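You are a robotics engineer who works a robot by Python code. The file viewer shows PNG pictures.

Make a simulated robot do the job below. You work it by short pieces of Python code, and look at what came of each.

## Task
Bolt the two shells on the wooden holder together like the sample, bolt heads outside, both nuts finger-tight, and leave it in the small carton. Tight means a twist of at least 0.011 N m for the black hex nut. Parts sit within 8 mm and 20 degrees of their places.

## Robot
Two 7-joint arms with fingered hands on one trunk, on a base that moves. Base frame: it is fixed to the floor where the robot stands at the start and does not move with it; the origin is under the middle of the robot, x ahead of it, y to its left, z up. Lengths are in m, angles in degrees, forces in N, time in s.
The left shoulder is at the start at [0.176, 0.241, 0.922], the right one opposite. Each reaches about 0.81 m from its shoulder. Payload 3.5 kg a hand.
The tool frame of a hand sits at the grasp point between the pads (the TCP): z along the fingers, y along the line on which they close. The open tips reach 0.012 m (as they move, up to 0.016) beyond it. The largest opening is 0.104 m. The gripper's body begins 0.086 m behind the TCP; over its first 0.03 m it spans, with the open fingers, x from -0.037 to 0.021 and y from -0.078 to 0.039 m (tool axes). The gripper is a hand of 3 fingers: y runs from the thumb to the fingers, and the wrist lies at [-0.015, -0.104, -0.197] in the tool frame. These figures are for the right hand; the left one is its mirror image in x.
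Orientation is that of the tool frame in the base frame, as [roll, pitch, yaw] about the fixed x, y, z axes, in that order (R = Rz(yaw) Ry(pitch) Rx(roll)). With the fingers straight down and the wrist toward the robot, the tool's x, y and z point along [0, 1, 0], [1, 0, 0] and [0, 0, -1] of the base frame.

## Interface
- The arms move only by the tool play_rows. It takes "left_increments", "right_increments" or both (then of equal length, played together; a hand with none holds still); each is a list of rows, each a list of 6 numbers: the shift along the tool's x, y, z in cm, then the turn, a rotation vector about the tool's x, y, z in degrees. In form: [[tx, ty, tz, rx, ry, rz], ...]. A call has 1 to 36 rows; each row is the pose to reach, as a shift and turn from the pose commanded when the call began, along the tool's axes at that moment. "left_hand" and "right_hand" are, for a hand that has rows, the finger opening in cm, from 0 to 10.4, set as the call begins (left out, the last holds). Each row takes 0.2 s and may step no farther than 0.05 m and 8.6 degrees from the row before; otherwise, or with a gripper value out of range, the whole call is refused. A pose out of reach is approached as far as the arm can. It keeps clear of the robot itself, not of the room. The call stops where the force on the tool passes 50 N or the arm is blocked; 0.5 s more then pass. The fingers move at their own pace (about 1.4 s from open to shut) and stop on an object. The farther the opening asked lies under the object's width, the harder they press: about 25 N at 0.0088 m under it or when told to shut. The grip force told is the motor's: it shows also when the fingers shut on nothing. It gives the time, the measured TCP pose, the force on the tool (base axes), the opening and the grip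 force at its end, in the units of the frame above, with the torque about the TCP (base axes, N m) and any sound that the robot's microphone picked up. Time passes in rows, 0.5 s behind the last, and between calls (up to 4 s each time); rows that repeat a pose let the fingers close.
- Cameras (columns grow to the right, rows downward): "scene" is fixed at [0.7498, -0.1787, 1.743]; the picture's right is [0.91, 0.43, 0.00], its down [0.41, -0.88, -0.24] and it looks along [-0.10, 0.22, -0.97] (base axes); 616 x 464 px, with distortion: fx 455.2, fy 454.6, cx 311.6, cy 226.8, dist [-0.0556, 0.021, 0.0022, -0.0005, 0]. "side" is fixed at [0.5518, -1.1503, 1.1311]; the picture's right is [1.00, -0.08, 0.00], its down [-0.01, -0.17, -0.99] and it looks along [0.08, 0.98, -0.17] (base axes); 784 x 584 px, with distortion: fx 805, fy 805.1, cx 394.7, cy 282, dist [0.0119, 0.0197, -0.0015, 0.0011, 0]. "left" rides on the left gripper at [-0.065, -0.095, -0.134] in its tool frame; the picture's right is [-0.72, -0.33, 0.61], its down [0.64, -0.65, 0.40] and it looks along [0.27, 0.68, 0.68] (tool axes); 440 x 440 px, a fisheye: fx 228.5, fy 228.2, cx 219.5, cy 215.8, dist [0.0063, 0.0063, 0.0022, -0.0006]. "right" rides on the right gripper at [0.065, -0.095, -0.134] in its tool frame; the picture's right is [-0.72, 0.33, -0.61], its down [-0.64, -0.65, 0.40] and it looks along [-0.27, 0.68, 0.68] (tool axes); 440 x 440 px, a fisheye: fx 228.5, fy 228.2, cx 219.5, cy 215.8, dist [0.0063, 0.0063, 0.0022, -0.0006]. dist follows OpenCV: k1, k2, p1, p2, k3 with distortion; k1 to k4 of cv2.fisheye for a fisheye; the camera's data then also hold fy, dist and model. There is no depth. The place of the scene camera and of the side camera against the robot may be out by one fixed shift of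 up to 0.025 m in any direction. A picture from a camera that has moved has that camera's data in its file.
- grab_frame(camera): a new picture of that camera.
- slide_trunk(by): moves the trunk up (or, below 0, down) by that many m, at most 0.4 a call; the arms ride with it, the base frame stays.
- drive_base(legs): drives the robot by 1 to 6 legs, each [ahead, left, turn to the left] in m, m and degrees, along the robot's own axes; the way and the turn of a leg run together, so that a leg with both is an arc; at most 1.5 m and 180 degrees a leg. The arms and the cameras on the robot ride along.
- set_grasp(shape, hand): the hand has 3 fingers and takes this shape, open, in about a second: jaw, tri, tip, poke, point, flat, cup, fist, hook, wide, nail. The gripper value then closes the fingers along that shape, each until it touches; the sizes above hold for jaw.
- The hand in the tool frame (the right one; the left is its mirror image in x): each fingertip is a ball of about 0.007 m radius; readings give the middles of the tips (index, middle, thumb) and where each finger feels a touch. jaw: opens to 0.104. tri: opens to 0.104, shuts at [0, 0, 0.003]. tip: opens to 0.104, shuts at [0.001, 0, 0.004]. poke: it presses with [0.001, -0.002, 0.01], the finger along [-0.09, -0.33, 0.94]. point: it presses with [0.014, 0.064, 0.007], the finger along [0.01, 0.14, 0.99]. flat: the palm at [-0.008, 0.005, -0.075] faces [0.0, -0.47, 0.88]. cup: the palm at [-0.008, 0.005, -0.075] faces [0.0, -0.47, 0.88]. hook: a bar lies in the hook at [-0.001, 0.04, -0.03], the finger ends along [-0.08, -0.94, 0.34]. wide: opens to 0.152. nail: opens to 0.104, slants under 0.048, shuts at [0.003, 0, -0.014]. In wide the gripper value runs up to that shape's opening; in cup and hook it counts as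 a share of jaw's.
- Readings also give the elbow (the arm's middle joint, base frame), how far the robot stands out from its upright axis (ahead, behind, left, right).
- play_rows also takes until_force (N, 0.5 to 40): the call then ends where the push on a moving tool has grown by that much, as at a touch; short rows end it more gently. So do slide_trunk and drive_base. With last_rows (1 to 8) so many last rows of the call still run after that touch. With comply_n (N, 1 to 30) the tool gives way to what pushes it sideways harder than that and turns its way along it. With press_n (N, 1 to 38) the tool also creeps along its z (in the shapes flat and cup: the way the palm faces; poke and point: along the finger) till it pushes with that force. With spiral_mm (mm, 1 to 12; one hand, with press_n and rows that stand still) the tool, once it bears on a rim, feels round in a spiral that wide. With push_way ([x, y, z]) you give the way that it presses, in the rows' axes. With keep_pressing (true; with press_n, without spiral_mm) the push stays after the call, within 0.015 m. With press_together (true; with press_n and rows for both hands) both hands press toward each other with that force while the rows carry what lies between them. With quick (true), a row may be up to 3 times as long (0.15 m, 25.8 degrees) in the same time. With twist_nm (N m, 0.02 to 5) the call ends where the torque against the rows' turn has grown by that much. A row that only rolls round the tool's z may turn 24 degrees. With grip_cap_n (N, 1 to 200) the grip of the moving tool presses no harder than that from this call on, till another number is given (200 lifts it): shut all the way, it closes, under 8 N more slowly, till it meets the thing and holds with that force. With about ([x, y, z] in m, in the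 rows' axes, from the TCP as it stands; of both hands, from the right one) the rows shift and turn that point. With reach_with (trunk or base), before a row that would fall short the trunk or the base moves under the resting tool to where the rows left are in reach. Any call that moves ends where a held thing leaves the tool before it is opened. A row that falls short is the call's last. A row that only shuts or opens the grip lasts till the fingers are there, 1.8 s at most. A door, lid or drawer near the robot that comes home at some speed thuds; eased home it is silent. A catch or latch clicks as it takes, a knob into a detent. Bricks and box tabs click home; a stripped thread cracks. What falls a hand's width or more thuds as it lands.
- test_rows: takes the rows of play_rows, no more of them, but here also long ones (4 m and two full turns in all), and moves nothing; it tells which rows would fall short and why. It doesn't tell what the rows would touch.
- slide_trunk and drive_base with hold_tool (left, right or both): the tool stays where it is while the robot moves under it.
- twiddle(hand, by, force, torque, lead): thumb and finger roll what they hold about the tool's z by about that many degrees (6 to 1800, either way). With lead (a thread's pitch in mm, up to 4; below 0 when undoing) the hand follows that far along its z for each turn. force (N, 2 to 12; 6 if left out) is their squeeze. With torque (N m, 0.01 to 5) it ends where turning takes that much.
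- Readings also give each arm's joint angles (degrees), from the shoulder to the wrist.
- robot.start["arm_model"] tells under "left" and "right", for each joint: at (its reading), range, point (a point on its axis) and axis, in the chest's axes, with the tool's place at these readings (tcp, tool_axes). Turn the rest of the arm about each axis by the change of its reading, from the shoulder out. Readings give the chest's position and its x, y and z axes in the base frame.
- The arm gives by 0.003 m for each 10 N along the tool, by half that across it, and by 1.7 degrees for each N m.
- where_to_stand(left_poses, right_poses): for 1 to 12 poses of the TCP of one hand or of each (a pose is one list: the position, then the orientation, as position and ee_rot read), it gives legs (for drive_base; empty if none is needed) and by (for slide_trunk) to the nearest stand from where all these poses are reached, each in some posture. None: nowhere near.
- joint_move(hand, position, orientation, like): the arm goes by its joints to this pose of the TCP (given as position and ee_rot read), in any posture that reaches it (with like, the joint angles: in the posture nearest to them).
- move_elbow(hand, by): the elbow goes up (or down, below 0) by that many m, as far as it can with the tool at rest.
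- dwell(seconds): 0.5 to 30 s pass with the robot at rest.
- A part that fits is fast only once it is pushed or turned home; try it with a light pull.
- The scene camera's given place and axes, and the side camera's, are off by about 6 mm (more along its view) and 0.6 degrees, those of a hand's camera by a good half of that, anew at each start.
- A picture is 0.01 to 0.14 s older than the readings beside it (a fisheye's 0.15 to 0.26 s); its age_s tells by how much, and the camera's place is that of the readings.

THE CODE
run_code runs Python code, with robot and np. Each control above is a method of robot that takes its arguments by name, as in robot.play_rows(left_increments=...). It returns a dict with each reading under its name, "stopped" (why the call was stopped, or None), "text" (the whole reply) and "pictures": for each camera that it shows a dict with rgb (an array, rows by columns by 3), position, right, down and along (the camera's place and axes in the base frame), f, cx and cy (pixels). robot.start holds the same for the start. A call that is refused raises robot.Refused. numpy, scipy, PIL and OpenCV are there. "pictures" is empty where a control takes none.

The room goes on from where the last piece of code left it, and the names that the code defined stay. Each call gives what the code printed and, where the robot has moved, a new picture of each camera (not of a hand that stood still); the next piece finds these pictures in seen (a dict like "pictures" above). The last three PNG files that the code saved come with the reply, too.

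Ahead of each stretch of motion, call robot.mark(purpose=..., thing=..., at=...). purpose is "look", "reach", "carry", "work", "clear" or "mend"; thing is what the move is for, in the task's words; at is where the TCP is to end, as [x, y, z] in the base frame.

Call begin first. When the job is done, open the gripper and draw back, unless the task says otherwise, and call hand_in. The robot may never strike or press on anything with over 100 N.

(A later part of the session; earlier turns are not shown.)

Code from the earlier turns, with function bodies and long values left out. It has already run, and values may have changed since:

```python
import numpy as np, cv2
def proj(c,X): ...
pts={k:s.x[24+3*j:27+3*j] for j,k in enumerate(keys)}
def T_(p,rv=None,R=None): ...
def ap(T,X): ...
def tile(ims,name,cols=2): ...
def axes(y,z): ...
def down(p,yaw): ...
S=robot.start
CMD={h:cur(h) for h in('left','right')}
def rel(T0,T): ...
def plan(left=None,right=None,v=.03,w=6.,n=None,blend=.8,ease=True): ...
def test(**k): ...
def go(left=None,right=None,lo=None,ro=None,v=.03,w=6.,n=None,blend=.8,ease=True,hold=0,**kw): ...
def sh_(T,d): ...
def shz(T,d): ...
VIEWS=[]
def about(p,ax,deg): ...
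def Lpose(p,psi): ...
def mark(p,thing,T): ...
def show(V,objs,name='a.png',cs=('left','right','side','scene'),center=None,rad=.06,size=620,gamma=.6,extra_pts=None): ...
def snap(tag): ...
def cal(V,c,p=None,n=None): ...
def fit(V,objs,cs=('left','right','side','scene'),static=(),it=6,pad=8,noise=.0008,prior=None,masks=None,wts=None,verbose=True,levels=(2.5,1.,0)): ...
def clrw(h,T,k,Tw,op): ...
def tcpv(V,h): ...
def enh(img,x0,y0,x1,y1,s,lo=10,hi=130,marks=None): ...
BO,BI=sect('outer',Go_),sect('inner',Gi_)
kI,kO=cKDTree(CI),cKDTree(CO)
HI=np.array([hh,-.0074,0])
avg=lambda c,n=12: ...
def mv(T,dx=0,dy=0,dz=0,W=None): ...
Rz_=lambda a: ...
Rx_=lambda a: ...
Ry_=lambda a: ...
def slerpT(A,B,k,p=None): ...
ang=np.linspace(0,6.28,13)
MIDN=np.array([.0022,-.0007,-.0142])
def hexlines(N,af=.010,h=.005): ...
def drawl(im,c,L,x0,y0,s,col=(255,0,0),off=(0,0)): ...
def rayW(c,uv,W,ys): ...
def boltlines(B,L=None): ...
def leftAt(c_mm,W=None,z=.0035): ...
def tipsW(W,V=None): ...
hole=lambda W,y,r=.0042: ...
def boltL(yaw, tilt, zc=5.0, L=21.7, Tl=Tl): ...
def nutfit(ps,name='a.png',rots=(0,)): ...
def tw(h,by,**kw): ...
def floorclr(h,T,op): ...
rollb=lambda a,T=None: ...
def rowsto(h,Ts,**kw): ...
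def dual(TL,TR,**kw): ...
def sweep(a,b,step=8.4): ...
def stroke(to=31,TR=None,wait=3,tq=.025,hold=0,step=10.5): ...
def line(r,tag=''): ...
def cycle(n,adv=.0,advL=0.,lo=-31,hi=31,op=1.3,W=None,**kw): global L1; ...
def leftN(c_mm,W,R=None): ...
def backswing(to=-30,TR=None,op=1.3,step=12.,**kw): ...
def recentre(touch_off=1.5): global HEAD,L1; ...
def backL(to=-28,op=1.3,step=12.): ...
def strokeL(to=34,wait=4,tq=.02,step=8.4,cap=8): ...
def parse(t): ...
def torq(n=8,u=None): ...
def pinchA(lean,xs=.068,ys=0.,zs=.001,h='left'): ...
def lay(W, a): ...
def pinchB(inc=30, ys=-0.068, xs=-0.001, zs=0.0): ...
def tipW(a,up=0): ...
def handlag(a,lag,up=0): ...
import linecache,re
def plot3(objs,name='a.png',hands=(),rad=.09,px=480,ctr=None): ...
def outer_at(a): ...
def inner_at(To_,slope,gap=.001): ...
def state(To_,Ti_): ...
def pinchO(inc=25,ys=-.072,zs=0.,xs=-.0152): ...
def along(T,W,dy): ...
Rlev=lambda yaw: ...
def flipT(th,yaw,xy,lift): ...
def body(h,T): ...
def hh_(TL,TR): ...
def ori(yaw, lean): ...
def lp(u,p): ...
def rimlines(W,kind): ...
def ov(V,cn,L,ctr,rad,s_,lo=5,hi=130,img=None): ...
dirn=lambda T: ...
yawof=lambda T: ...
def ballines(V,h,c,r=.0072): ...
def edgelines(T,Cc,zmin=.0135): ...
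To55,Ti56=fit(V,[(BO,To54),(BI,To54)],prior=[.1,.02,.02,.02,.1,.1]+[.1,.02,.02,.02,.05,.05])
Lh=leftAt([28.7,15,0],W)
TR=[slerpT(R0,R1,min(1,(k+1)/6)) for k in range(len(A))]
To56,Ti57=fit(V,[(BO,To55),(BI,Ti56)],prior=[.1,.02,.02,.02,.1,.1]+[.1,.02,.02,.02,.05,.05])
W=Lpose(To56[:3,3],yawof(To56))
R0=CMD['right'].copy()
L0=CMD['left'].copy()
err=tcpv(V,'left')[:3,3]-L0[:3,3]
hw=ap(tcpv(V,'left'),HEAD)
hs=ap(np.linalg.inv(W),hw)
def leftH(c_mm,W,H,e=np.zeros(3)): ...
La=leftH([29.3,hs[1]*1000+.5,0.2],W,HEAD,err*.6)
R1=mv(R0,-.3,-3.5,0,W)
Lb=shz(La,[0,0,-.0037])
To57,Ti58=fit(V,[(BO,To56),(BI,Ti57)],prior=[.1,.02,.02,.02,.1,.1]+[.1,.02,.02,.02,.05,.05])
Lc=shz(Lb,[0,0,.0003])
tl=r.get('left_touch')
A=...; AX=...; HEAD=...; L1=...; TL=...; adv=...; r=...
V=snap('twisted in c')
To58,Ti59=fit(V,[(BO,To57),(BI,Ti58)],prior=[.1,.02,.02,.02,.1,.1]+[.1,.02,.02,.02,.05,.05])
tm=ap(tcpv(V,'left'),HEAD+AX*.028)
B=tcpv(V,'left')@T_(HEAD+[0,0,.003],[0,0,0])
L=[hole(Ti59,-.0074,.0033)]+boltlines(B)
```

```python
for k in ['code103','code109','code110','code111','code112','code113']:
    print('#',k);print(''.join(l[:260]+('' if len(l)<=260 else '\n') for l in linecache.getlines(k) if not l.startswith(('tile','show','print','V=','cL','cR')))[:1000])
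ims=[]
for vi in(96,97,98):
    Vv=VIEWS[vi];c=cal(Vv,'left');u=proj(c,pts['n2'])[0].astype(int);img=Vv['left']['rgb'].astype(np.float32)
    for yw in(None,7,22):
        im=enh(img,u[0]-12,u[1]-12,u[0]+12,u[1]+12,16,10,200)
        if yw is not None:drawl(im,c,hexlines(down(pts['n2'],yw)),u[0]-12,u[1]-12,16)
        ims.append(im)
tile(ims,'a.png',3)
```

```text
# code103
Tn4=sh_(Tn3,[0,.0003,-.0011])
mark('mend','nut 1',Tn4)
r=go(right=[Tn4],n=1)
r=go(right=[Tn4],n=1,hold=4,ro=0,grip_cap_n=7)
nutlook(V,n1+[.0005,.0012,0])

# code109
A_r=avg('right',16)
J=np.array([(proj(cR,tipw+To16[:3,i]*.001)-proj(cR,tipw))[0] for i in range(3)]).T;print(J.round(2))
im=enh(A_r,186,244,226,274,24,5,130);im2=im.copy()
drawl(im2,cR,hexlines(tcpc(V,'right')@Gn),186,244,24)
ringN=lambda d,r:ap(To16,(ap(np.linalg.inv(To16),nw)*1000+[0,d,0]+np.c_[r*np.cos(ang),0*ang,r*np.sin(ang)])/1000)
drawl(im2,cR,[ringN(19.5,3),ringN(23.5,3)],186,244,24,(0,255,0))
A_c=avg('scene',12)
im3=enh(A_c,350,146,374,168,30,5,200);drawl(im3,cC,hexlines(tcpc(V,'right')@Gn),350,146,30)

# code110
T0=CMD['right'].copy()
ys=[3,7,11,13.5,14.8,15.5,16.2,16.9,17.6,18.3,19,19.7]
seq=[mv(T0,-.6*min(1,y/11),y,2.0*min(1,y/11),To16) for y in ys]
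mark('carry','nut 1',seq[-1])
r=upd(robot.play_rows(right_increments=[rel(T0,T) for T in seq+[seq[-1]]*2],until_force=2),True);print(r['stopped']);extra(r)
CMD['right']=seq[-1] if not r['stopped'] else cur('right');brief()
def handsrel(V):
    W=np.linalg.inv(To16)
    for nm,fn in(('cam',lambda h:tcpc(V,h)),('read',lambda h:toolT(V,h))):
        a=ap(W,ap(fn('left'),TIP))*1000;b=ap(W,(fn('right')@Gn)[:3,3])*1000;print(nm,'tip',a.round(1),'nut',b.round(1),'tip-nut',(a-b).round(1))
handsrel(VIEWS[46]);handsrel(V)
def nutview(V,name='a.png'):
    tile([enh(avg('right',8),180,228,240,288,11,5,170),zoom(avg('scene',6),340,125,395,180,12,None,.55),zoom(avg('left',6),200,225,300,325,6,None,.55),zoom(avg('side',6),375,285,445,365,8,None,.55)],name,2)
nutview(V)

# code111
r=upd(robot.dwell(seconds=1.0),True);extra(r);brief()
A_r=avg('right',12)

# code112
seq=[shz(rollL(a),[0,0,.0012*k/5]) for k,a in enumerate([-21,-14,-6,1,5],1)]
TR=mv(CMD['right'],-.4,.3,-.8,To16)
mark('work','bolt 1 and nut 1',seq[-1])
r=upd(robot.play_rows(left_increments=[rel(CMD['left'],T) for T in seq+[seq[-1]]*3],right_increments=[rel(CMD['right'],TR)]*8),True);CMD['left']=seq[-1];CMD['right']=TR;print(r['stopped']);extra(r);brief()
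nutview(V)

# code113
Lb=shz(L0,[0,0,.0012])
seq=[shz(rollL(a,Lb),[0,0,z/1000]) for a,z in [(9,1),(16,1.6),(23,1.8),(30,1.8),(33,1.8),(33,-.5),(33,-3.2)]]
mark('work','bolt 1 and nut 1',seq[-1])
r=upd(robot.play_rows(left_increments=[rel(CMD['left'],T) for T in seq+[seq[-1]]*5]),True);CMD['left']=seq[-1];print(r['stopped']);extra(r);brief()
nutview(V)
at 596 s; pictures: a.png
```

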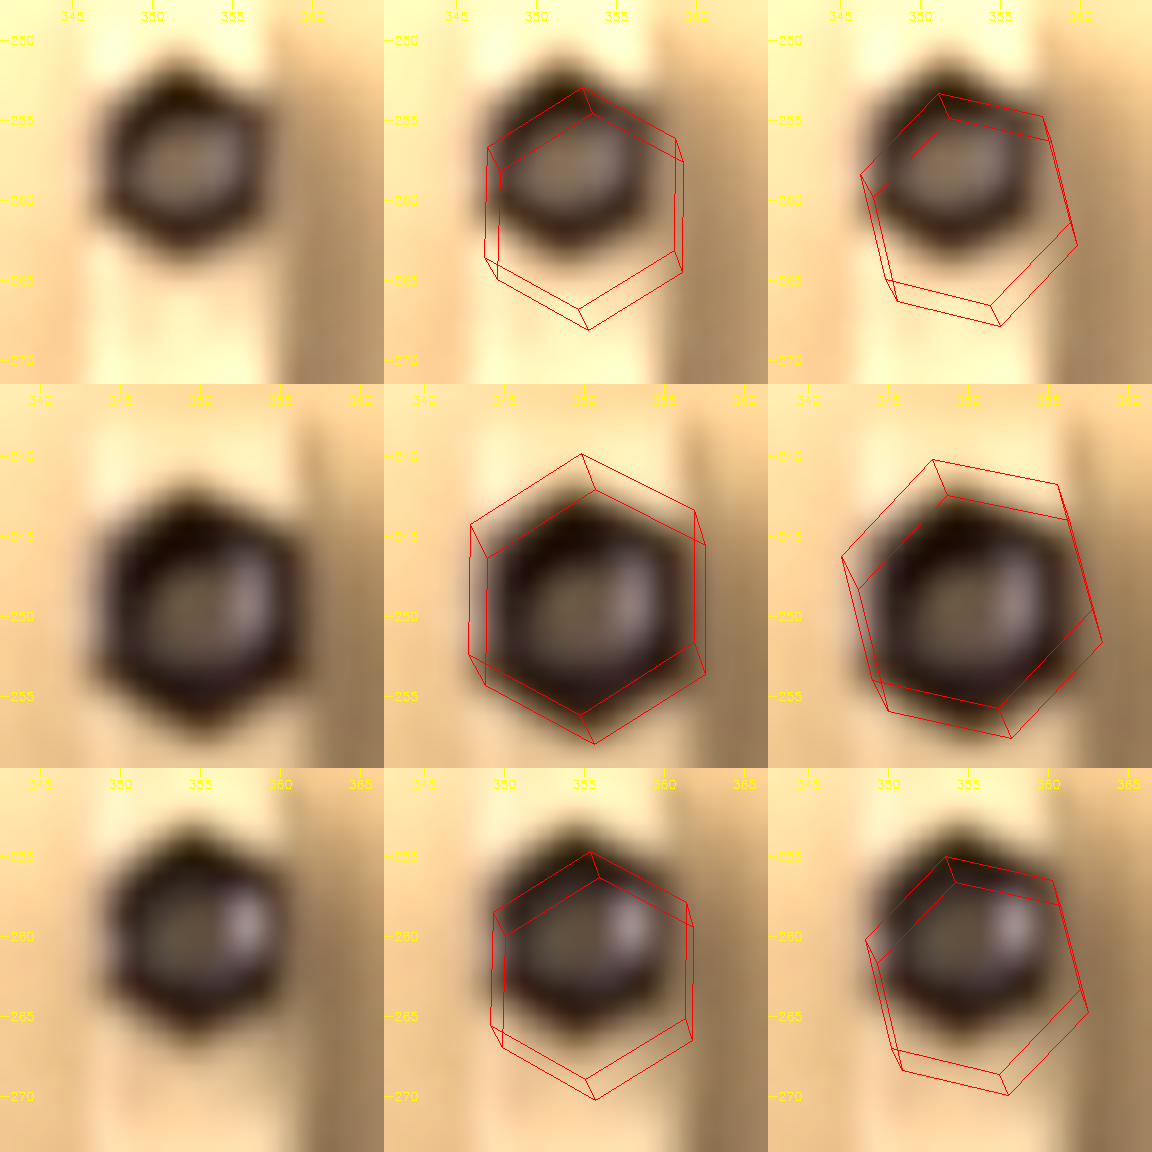

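```python
W=Lpose(To58[:3,3],yawof(To58))
R0=CMD['right'].copy()
n2=pts['n2'].copy()
Rn=down(n2,6)[:3,:3]@Ry_(-17)@Rx_(-1)
Tn=T_(n2+[0,0,.004]-Rn@MIDN-[.0006,-.0002,0],R=Rn);Th=sh_(Tn,[0,0,.045])
Ra=mv(R0,-1,-1.2,0,W);Rb=mv(R0,4,-1.8,0,W);Rc=mv(R0,14,-2,0,W);Rd=mv(R0,27,-4,0,W)
mark('clear','the inner shell',Rd)
r=rowsto('right',[Ra,Ra,Rb,Rc,Rd],right_hand=.55);line(r)
V=snap('inner released')
To59,Ti60=fit(V,[(BO,To58),(BI,To58@about([.0287,-.005,0],[0,0,1],-4))],prior=[.1,.02,.02,.02,.1,.1]+[.1,.02,.02,.02,.05,.05]);print(np.round(rel(W,To59),2));state(To59,Ti60)
tm=ap(tcpv(V,'left'),HEAD+AX*.028);print('tip in inner',(ap(np.linalg.inv(Ti60),tm)*1000).round(1),S['left_opening'],S['left_grip_force']);tipsW(To59,V)
B=tcpv(V,'left')@T_(HEAD+[0,0,.003],[0,0,0])
L=[hole(Ti60,-.0074,.0033)]+boltlines(B)
tile(ov(V,'right',L,ap(To59,[.0287,-.005,0]),26,12,5,90,avg('right',30))+ov(V,'side',L,ap(To59,[.02,0,0]),32,10,10,120),'a.png',2)
Rm=slerpT(Rd,Th,.4);Rm[:3,3]=[.668,.10,.912]
o=test(right=[Rm,Th,Tn],v=.03,w=6.5)
```

```text
t 597.3
  + left_touch : [[-0.001, 0.0045, 0.0039], None, [-0.0017, -0.0049, 0.0034]]
  + right joints allow a turn about the tool's z of : [130.0, -90.0]
 597.3 FL [0.6, 0.3, -0.7] FR [0.5, 0.0, 0.4] g 4.1 0.1 L [[-1, 4, 4], None, [-2, -5, 3]] R None
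inner released 116 left cam-cmd [-0.9  0.6  0.3] read-cmd [-1.  -0.   0.5] rot [-0.  -0.3 -0.2]
inner released 116 right cam-cmd [-2.3 -2.   2.8] read-cmd [-1.5 -1.9  2.5] rot [-0.2 -0.  -0.2]
fit 556.5 moved [-0.1 -0.5  0.3  0.6  0.3 -0.3 -6.  -3.4 -0.4 13.7  1.7 -3.7] cam offs [0.3 0.5 0.3 0.4 0.  0.2]
[-0.   -0.04  0.05  0.64 -0.92 -0.28]
rel [-0.4  0.   0.6 15.2  1.  -7.8]
O [[-0.016, 0.061, -0.998, 0.667], [-0.004, 0.998, 0.062, 0.196], [1.0, 0.005, -0.016, 0.804]]
I [[0.011, -0.203, -0.979, 0.66], [-0.138, 0.97, -0.203, 0.196], [0.99, 0.137, -0.018, 0.8]]
inner hole in outer [ 23.5 -10.8   3.5] min z 0.8 5.7
tip in inner [34.1 -7.4 -5.1] 0.0088 4.1
left tips [[27.6, 19.1, -11.0], [27.8, 20.4, 9.7]] TCP [27.3 22.8 -0.8]
right tips [[97.8, -6.1, -5.7], [99.0, -23.7, -0.6]] TCP [102.3 -14.8  -4. ]
15 every row is in reach
right fingertips at the last pose, as now bent (base frame): [[0.68, -0.051, 0.787], [0.667, -0.045, 0.845], [0.661, -0.052, 0.788]]
at 597 s; pictures: scene, right, side, a.png
```

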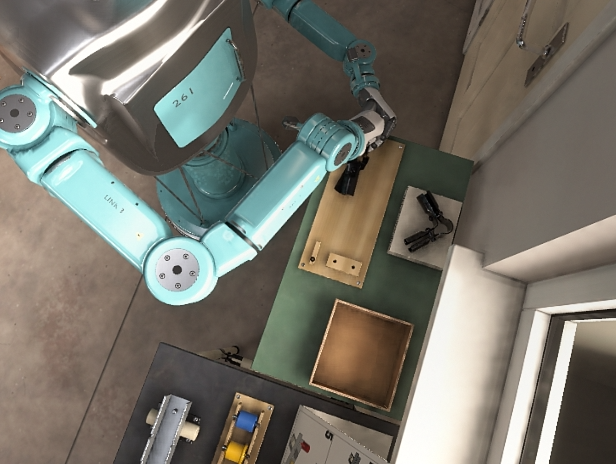

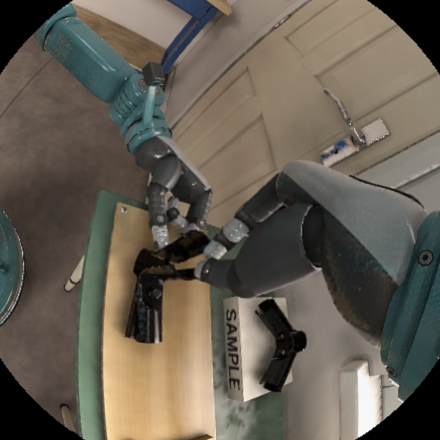

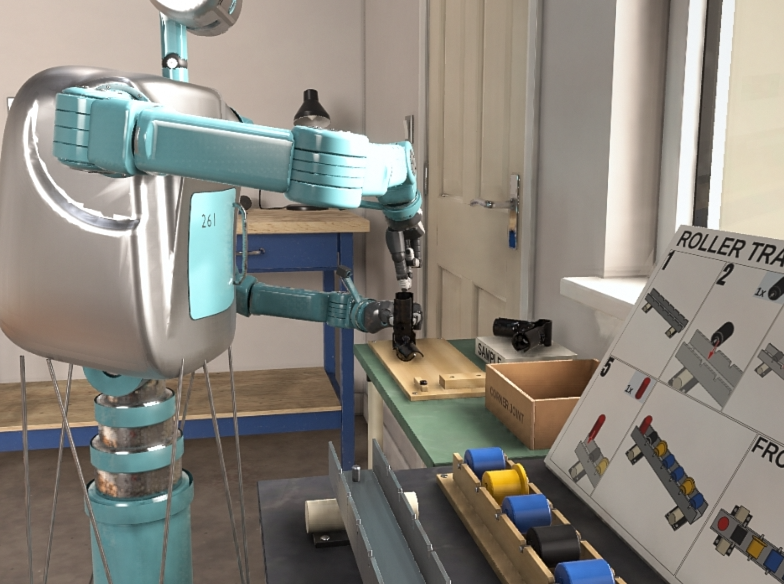

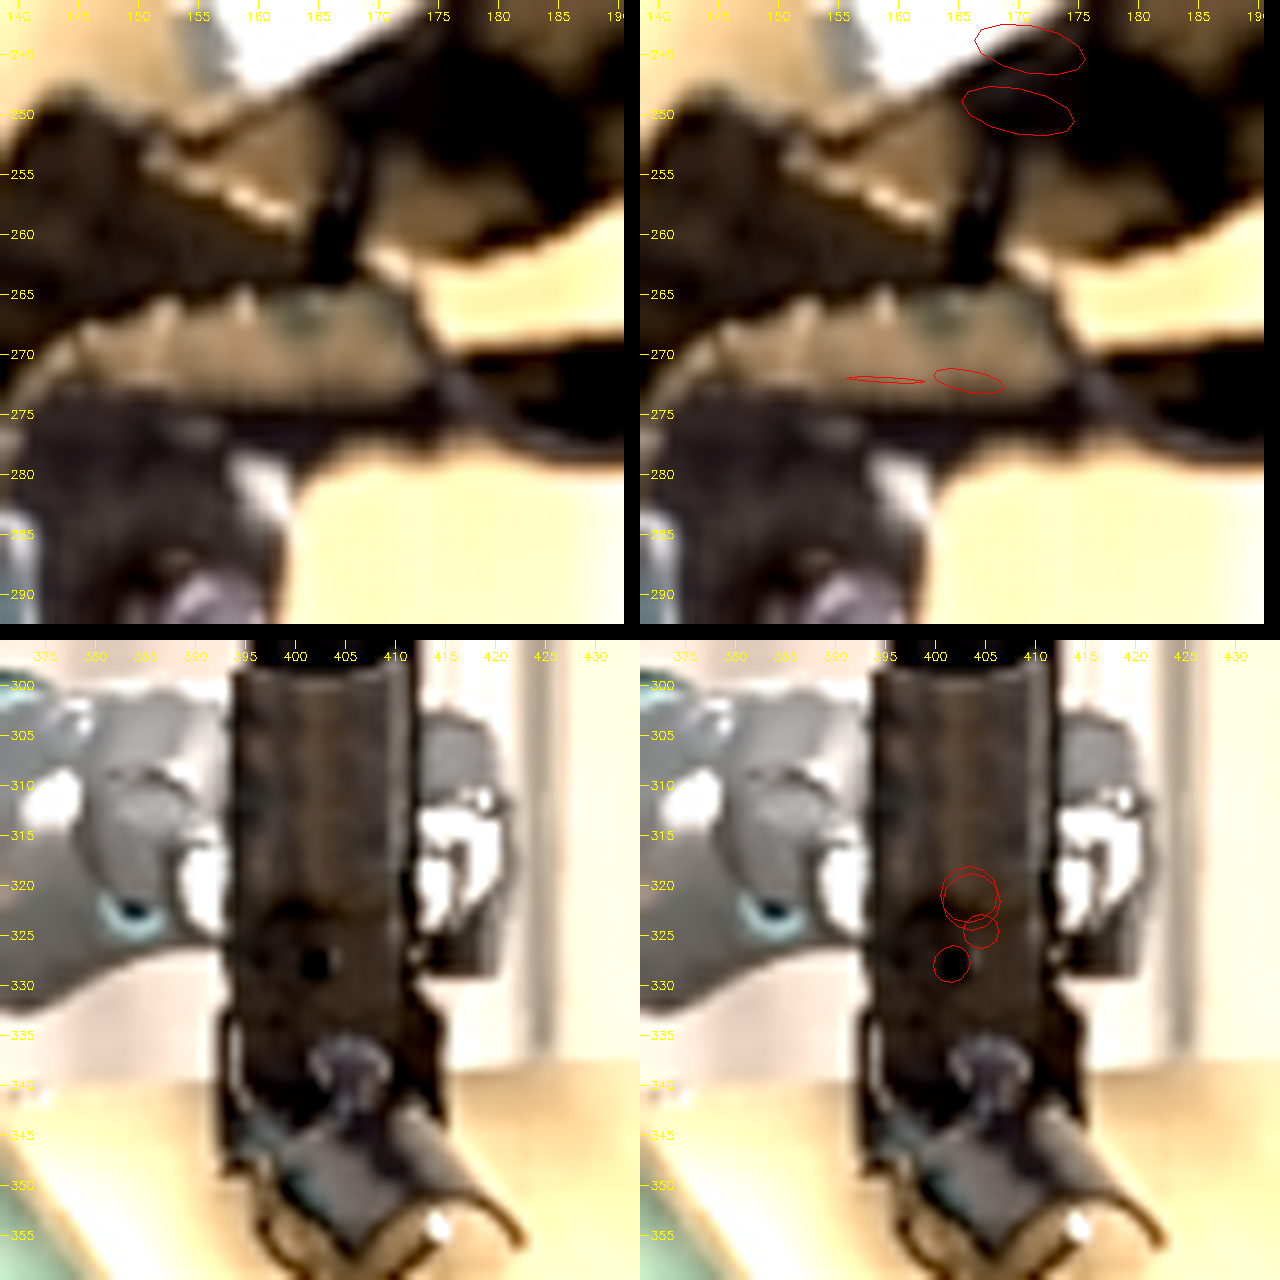

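```python
To59,Ti60=fit(V,[(BO,To59),(BI,Ti60)],prior=[.1,.02,.02,.02,.1,.1]+[.02]*6);state(To59,Ti60)
tipsW(Ti60,V)
L=rimlines(To59,'O')+rimlines(Ti60,'I')+[hole(Ti60,-.0074,.0033)]
show(V,[ap(To59,BO),ap(Ti60,BI)],'b.png',rad=.075)
tile(ov(V,'right',L,ap(To59,[.055,-.01,0]),40,8,5,150)+ov(V,'side',L,ap(To59,[.06,0,0]),26,12,10,120),'a.png',2)
```

```text
fit 544.8 moved [-0.1 -0.  -0.   0.  -0.  -0.1 -0.1  0.  -0.  -0.  -0.  -0.1] cam offs [0.3 0.5 0.2 0.4 0.  0.1]
rel [-0.4  0.   0.6 15.1  1.1 -7.8]
O [[-0.017, 0.061, -0.998, 0.667], [-0.006, 0.998, 0.061, 0.196], [1.0, 0.007, -0.017, 0.804]]
I [[0.011, -0.203, -0.979, 0.66], [-0.139, 0.969, -0.202, 0.196], [0.99, 0.138, -0.018, 0.8]]
inner hole in outer [ 23.5 -10.7   3.5] min z 0.6 5.6
left tips [[29.3, 17.9, -21.9], [28.5, 24.6, -2.2]] TCP [ 28.2  24.1 -13. ]
right tips [[102.0, 4.9, -10.1], [105.4, -10.4, -0.6]] TCP [107.5  -2.4  -6.2]
at 597 s; pictures: b.png, a.png
```

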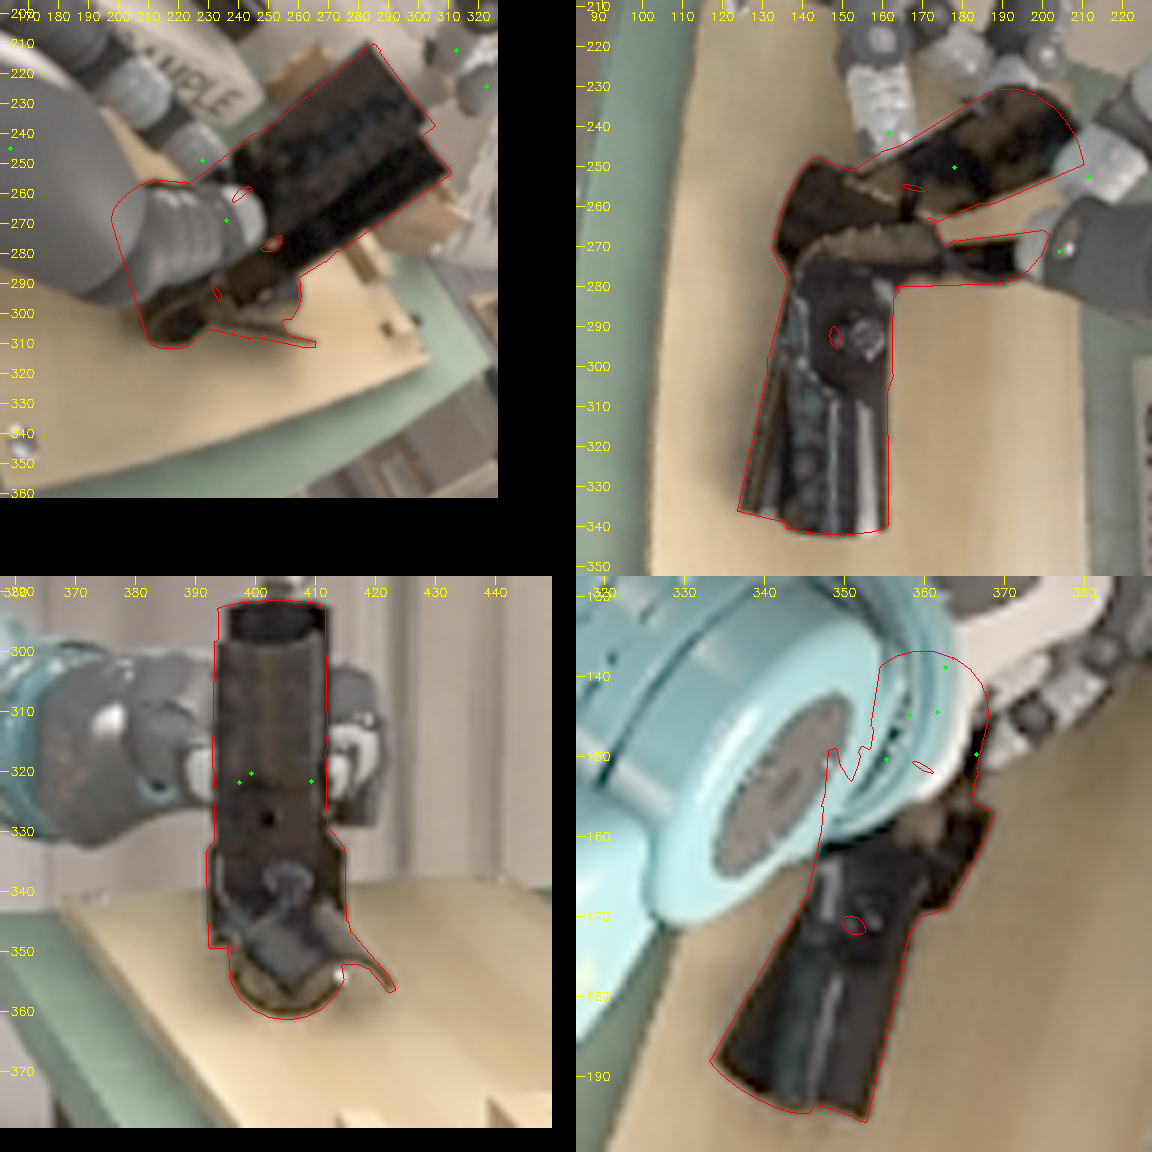

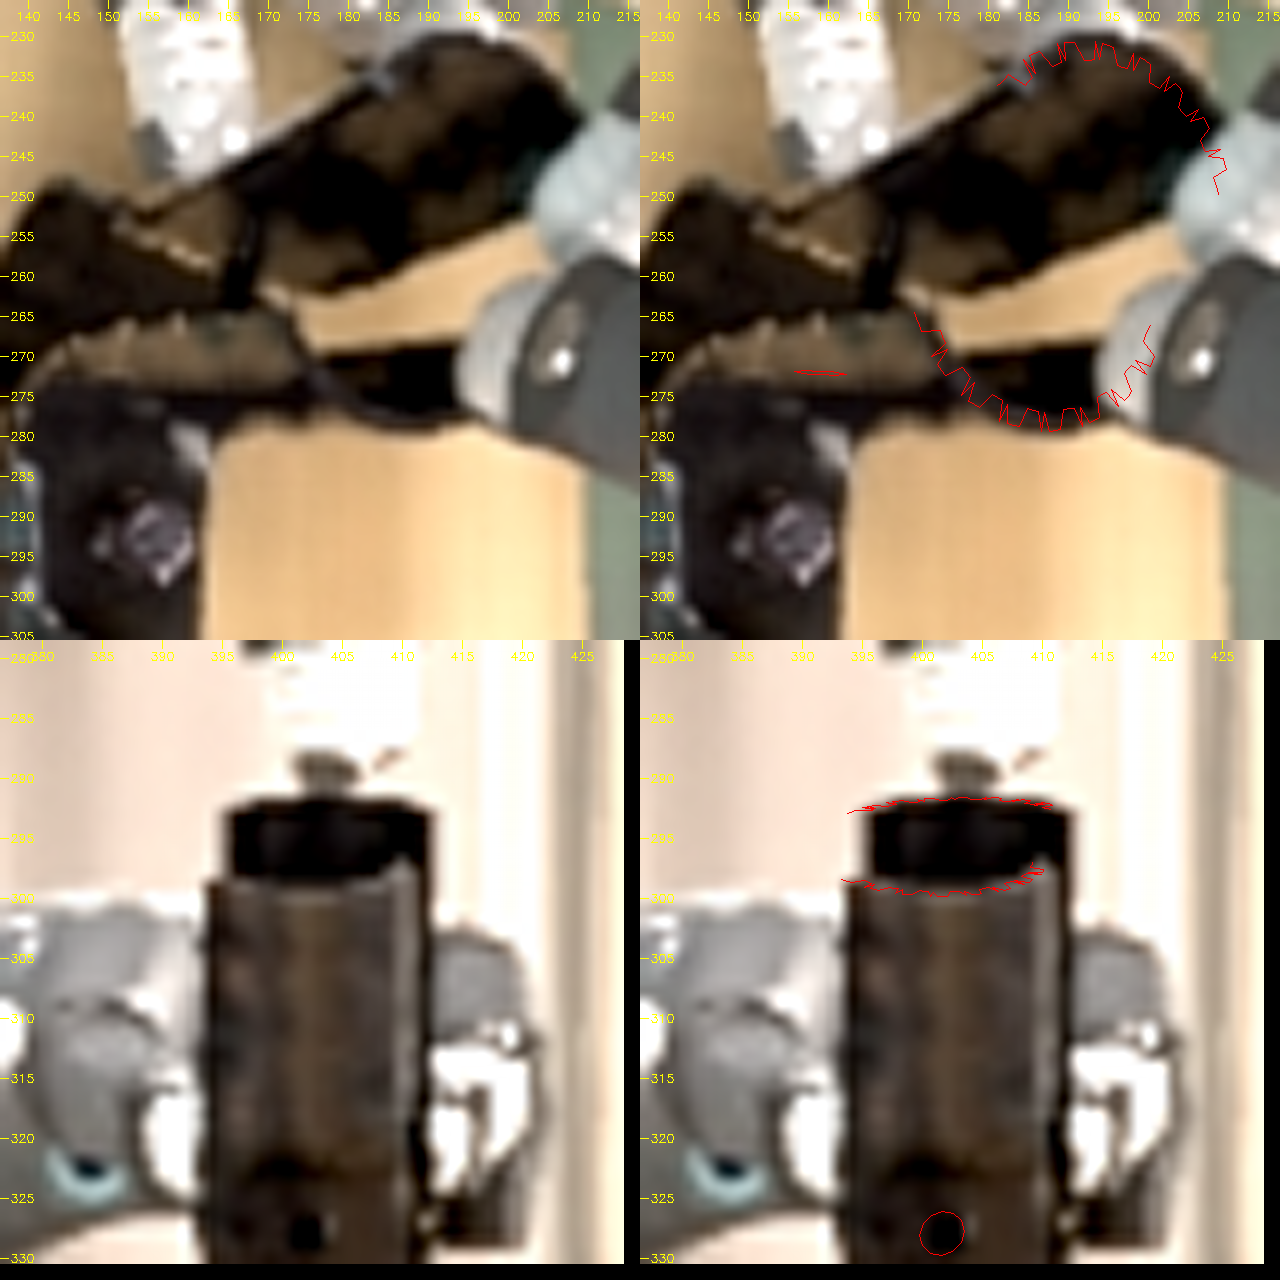

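```python
W=Lpose(To59[:3,3],yawof(To59))
cr=ap(Ti60,[.0735,-.0146,0]);print('crown',ap(np.linalg.inv(W),cr)*1000)
Rr=Rz_(12)@CMD['right'][:3,:3]
er=np.array([-.002,-.002,.0028])
Tb=T_(cr-Rr@np.array([.001,-.0006,.0035])-er,R=Rr)
Ta=sh_(Tb,Ti60[:3,0]*.019);Ta2=sh_(Tb,Ti60[:3,0]*.010)
print([(clrw('right',sh_(T,er),kO,To59,8),clrw('right',sh_(T,er),kI,Ti60,8)) for T in plan(right=[Ta,Ta2,Tb],v=.007,w=3.5)['right']])
mark('mend','the inner shell, back onto the bolt',Tb)
r=go(right=[Ta,Ta2,Tb],ro=.9,v=.007,w=3.5,until_force=2.5)
if not r['stopped']:
    r=rowsto('right',[Tb],right_hand=0,grip_cap_n=9);line(r);print(r['right_opening'],r['right_fingertips'])
V=snap('pinch inner 3')
To60,Ti61=fit(V,[(BO,To59),(BI,Ti60)],prior=[.1,.02,.02,.02,.1,.1]+[.02]*6);state(To60,Ti61);print(np.round(rel(W,To60),2))
tipsW(Ti61,V)
show(V,[ap(To60,BO),ap(Ti61,BI)],'a.png',rad=.075)
```

```text
crown [ 66.72908467 -23.94269059   1.11075111]
[(12.6, 14.4), (12.1, 11.6), (12.4, 8.7), (13.4, 6.3), (13.5, 3.6), (11.9, 0.7), (9.8, 0.2), (8.0, 0.2), (6.9, 0.2)]
t 599.5
  + left_touch : [[-0.0013, 0.0047, 0.0043], None, [-0.0019, -0.0053, 0.0024]]
  + right joints allow a turn about the tool's z of : [140.0, -80.0]
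right pos [0.6662, 0.1717, 0.873] rot [179.6, 3.0, 170.8] F [0.1, 0.7, -0.3] M [0.01, 0.0, -0.01] open 0.0093 grip 0.1 
   tips [[-0.0001, 0.0114, 0.004], [-0.0086, -0.004, -0.0472], [-0.0003, -0.0121, 0.0032]] q [87.2, 11.3, -89.3, 93.2, 82.4, -51.7, -13.4] err(tool mm,deg) [ 0.4 -2.7 -1.7 -0.4  0.  -0.1]
t 600.5
  + left_mean force : [0.2, 0.33, 0.04]
  + left_touch : [[-0.0009, 0.0043, 0.0039], None, [-0.0024, -0.0051, 0.0025]]
  + right_mean force : [0.08, -0.01, 0.32]
  + right_touch : [[-0.0003, 0.002, 0.0058], None, [0.0005, -0.0004, 0.0021]]
  + right joints allow a turn about the tool's z of : [140.0, -80.0]
 600.5 FL [0.2, 0.33, 0.04] FR [0.08, -0.01, 0.32] g 4.9 5.4 L [[-1, 4, 4], None, [-2, -5, 2]] R [[0, 2, 6], None, [0, 0, 2]]
0.0001 [[0.0013, 0.0055, 0.0038], [-0.0088, -0.0035, -0.0501], [-0.0004, -0.0077, 0.0029]]
pinch inner 3 117 left cam-cmd [-0.9  0.5  0.3] read-cmd [-1.  -0.1  0.5] rot [-0.  -0.3 -0.2]
pinch inner 3 117 right cam-cmd [-0.5 -1.1  1.7] read-cmd [-0.8 -2.6  1.9] rot [-0.5 -0.   0.1]
fit 532.8 moved [-0.4  0.7 -0.5  0.4 -0.3  0.1 -1.9  1.3 -0.1 -3.8 -2.8  3.5] cam offs [ 0.2  0.2  0.1 -0.2 -0.3 -0.2]
rel [-0.7  0.   0.4 10.1 -2.1 -4.2]
O [[-0.022, 0.053, -0.998, 0.667], [-0.004, 0.999, 0.053, 0.196], [1.0, 0.006, -0.022, 0.803]]
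I [[-0.056, -0.125, -0.991, 0.664], [-0.079, 0.99, -0.121, 0.197], [0.995, 0.072, -0.066, 0.796]]
inner hole in outer [21.2 -9.2  3.4] min z 0.2 7.1
[-0.04  0.07 -0.05  0.45 -1.27 -0.32]
left tips [[32.8, 17.2, -19.0], [33.6, 22.4, 1.2]] TCP [32.6 22.8 -9.6]
right tips [[73.6, -13.1, -5.1], [75.5, -26.2, -3.1]] TCP [ 77.8 -18.5  -4.9]
at 600 s; pictures: scene, right, side, a.png
```

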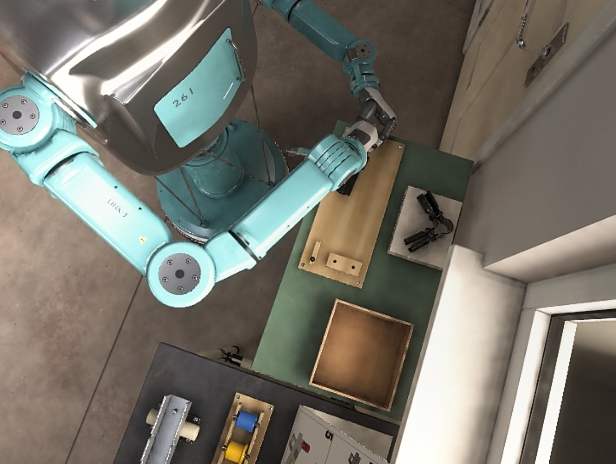

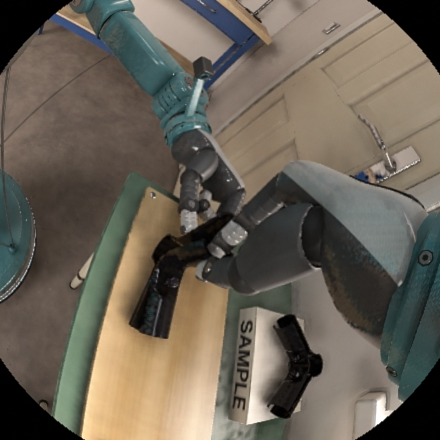

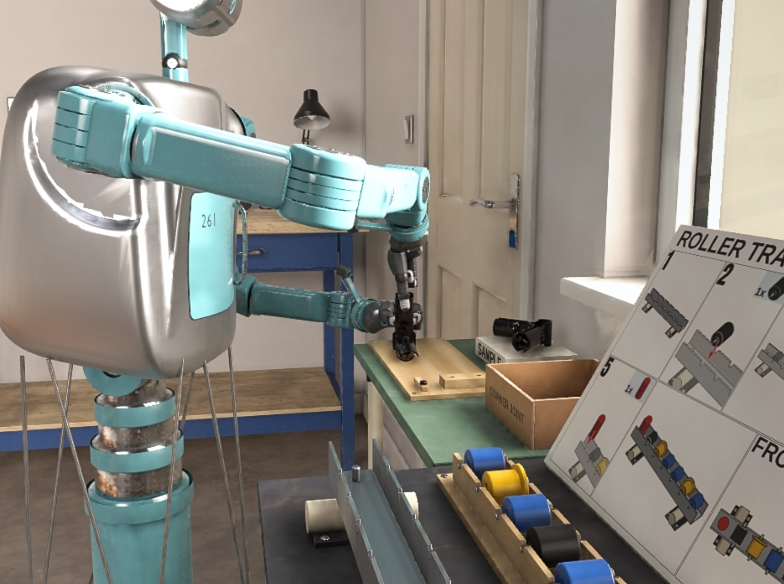

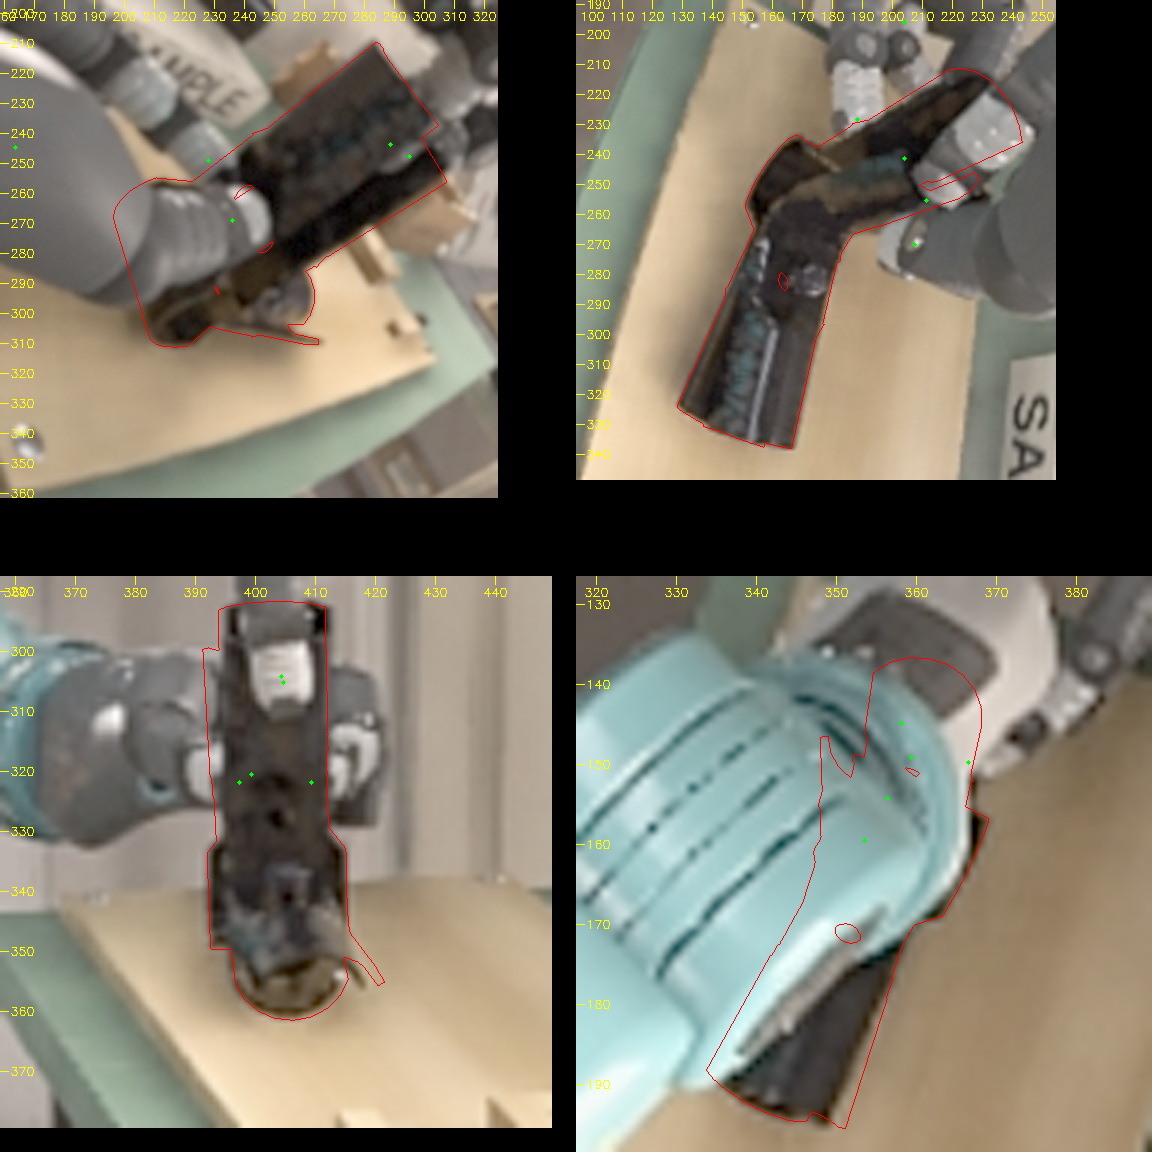

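```python
R0=CMD['right'].copy()
R1=mv(about(ap(W,[.0287,-.012,0]),[0,0,1],-4)@R0,6.2,1.0,-.3,W)
r=go(right=R1,v=.0025,w=2,hold=2);line(r);print(r['right_fingertips'])
V=snap('inner lifted 3')
Tig=W@about([.0287,-.0074,0],[0,0,1],-5)@T_([0,-.004,0],[0,0,0])
To61,Ti62=fit(V,[(BO,To60),(BI,Tig)],prior=[.1,.02,.02,.02,.1,.1]+[.05,.02,.02,.02,.05,.05]);state(To61,Ti62);print(np.round(rel(W,To61),2))
tipsW(To61,V)
L=[ap(To61,np.c_[.0288+.003*np.cos(ang),0*ang-.009,.0002+.003*np.sin(ang)])]
print(proj(cal(V,'side'),ap(To61,[.0288,-.009,.0002])),proj(cal(V,'side'),ap(Ti62,HI)))
tile(ov(V,'right',L,ap(To61,[.0287,-.005,0]),26,12,5,110,avg('right',20))+ov(V,'side',L,ap(To61,[.008,-.02,0]),26,12,10,100,avg('side',30)),'a.png',2)
```

```text
t 602.2
  + left_mean force : [0.14, -0.34, 0.2]
  + left_touch : [[-0.0011, 0.0047, 0.0046], None, [-0.0021, -0.0047, 0.003]]
  + right_mean force : [-0.01, -0.26, -1.26]
  + right_touch : [[0.0012, 0.001, 0.0045], None, [0.0014, -0.0008, 0.0018]]
  + right joints allow a turn about the tool's z of : [140.0, -80.0]
right pos [0.6656, 0.1733, 0.8788] rot [179.6, 2.9, 166.9] F [-1.2, -0.8, -1.6] M [0.0, -0.01, -0.04] open 0.0007 grip 9.1 
   tips [[0.0026, 0.006, 0.0044], [-0.0089, -0.0025, -0.058], [-0.0004, -0.0077, 0.0029]] q [88.0, 11.5, -89.3, 95.2, 79.0, -51.8, -6.4] err(tool mm,deg) [ 0.6 -2.2 -1.3 -0.4  0.1 -0.2]
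 602.2 FL [0.14, -0.34, 0.2] FR [-0.01, -0.26, -1.26] g 4.7 9.1 L [[-1, 5, 5], None, [-2, -5, 3]] R [[1, 1, 4], None, [1, -1, 2]]
[[0.0026, 0.006, 0.0044], [-0.0089, -0.0025, -0.058], [-0.0004, -0.0077, 0.0029]]
inner lifted 3 118 left cam-cmd [-0.9  0.5  0.4] read-cmd [-1.  -0.1  0.6] rot [-0.  -0.3 -0.2]
inner lifted 3 118 right cam-cmd [-2.3 -1.6  2.7] read-cmd [-1.2 -2.   1.3] rot [-0.4  0.1 -0.3]
fit 523.8 moved [ 0.1 -0.3  0.7 -1.1 -0.4  0.  -1.9  1.7 -0.2 -2.1 -1.1  1.3] cam offs [ 0.3  0.3 -0.   1.  -0.2  0.3]
rel [-0.2 -0.1 -0.1 -1.6  0.6 -3.1]
O [[-0.031, 0.076, -0.997, 0.667], [-0.004, 0.997, 0.076, 0.196], [1.0, 0.006, -0.03, 0.803]]
I [[-0.025, 0.102, -0.994, 0.668], [-0.059, 0.993, 0.104, 0.195], [0.998, 0.062, -0.019, 0.802]]
inner hole in outer [26.5 -9.6 -1.5] min z 0.2 13.9
[-0.03  0.04 -0.02 -0.85 -1.75 -0.34]
left tips [[27.5, 18.6, -11.0], [28.0, 19.6, 9.8]] TCP [27.4 22.2 -0.7]
right tips [[72.6, -15.9, -1.0], [74.2, -29.9, -1.9]] TCP [ 77.1 -22.2  -2.6]
[[403.29951582 324.74745852]] [[404.32753131 326.10117006]]
at 602 s; pictures: scene, right, side, a.png
```

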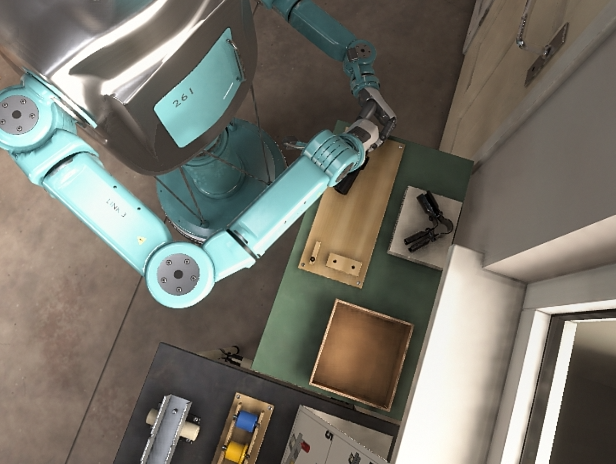

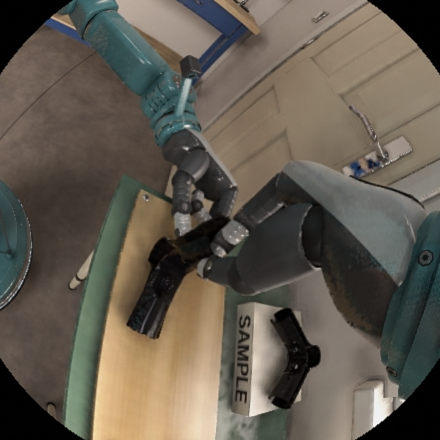

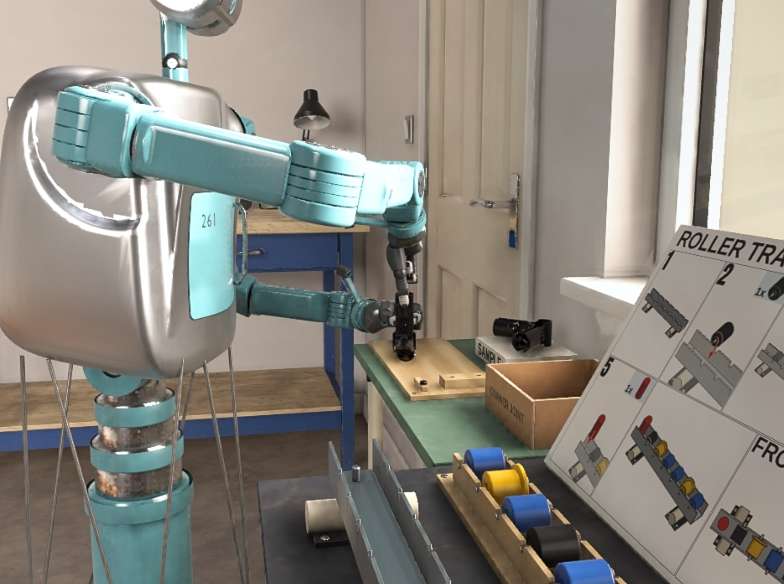

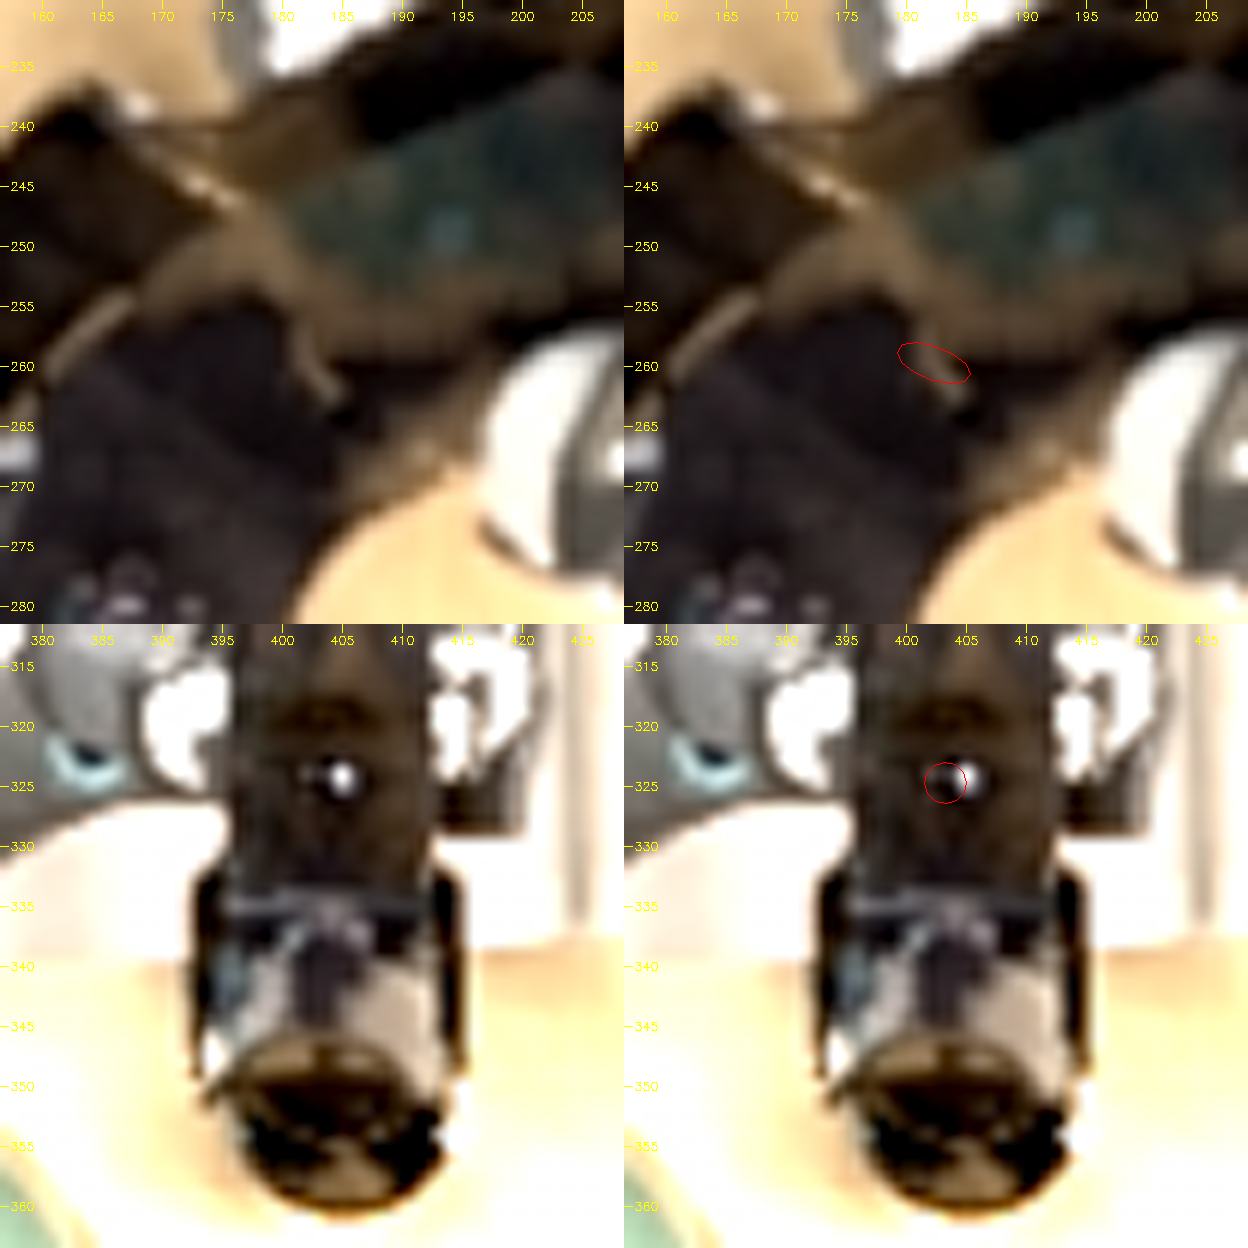

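```python
L1=CMD['left'].copy();R0=CMD['right'].copy()
HEAD=np.array([-.0014,-.0003,.0055]);AX=np.array([0,0,1.])
R1=mv(about(ap(W,[.0287,-.010,0]),[0,0,1],1.5)@R0,-.5,8.5,0,W)
A=[7,10,3,-4,-10,-3,4,10,3,-4,0,0]
TL=[L1@about(HEAD,AX,a) for a in A];TR=[slerpT(R0,R1,min(1,(k+1)/10)) for k in range(len(A))]
mark('mend','the inner shell, slid onto the bolt',R1)
r=dual(TL,TR,until_force=2.5);line(r);print(r['right_fingertips'],r['left_opening'],r['left_position'],r['right_position'])
V=snap('inner on bolt')
To62,Ti63=fit(V,[(BO,To61),(BI,To61@T_([0,.001,0],[0,0,0]))],prior=[.1,.02,.02,.02,.1,.1]+[.05,.02,.02,.02,.05,.05]);state(To62,Ti63);print(np.round(rel(W,To62),2))
tipsW(To62,V)
B=tcpv(V,'left')@T_(HEAD+[0,0,.003],[0,0,0])
L=[hole(Ti63,-.0074,.0033)]+boltlines(B)
tile(ov(V,'right',L,ap(To62,[.0287,-.005,0]),22,14,5,90,avg('right',30))+ov(V,'side',L,ap(To62,[.008,-.02,0]),26,12,10,100,avg('side',30)),'a.png',2)
```

```text
605.3 FL [-0.7, 1.0, 0.1] FR [0.0, -0.3, -2.6] g 5.5 8.9 L [[-1, 5, 4], None, [-1, -6, 4]] R [[2, 2, 5], None, [2, -1, 3]]
[[0.0026, 0.006, 0.0044], [-0.0089, -0.0025, -0.058], [0.0013, -0.0068, 0.0037]] 0.0068 [0.668, 0.216, 0.833] [0.6661, 0.1821, 0.8792]
inner on bolt 119 left cam-cmd [-0.3  0.4  0.4] read-cmd [-1.1 -1.2  2.3] rot [-0.2 -0.3  0.1]
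inner on bolt 119 right cam-cmd [-1.5 -0.4  2.8] read-cmd [-1.5 -1.7  2.2] rot [-0.4  0.2 -0.1]
fit 296.0 moved [ 0.5  0.1 -1.   0.4  0.4  0.8 -3.2  1.5 -0.8 -0.8 -1.4  2.4] cam offs [ 0.3  0.3 -0.  -0.2 -0.3  0.1]
rel [-0.5  0.1 -0.1 -1.3 -2.   1.9]
O [[-0.022, 0.069, -0.997, 0.668], [0.011, 0.998, 0.068, 0.196], [1.0, -0.01, -0.023, 0.804]]
I [[-0.054, 0.093, -0.994, 0.669], [0.047, 0.995, 0.09, 0.197], [0.997, -0.042, -0.058, 0.799]]
inner hole in outer [24.4 -5.   0.1] min z 0.7 17.4
[-0.    0.03 -0.1  -0.44 -1.31  0.55]
left tips [[28.7, 18.0, -9.8], [28.0, 18.5, 10.7]] TCP [27.5 21.7 -0.4]
right tips [[71.5, -7.4, 0.8], [72.1, -20.2, 1.2]] TCP [ 75.9 -13.7  -0.9]
at 605 s; pictures: scene, right, side, a.png
```

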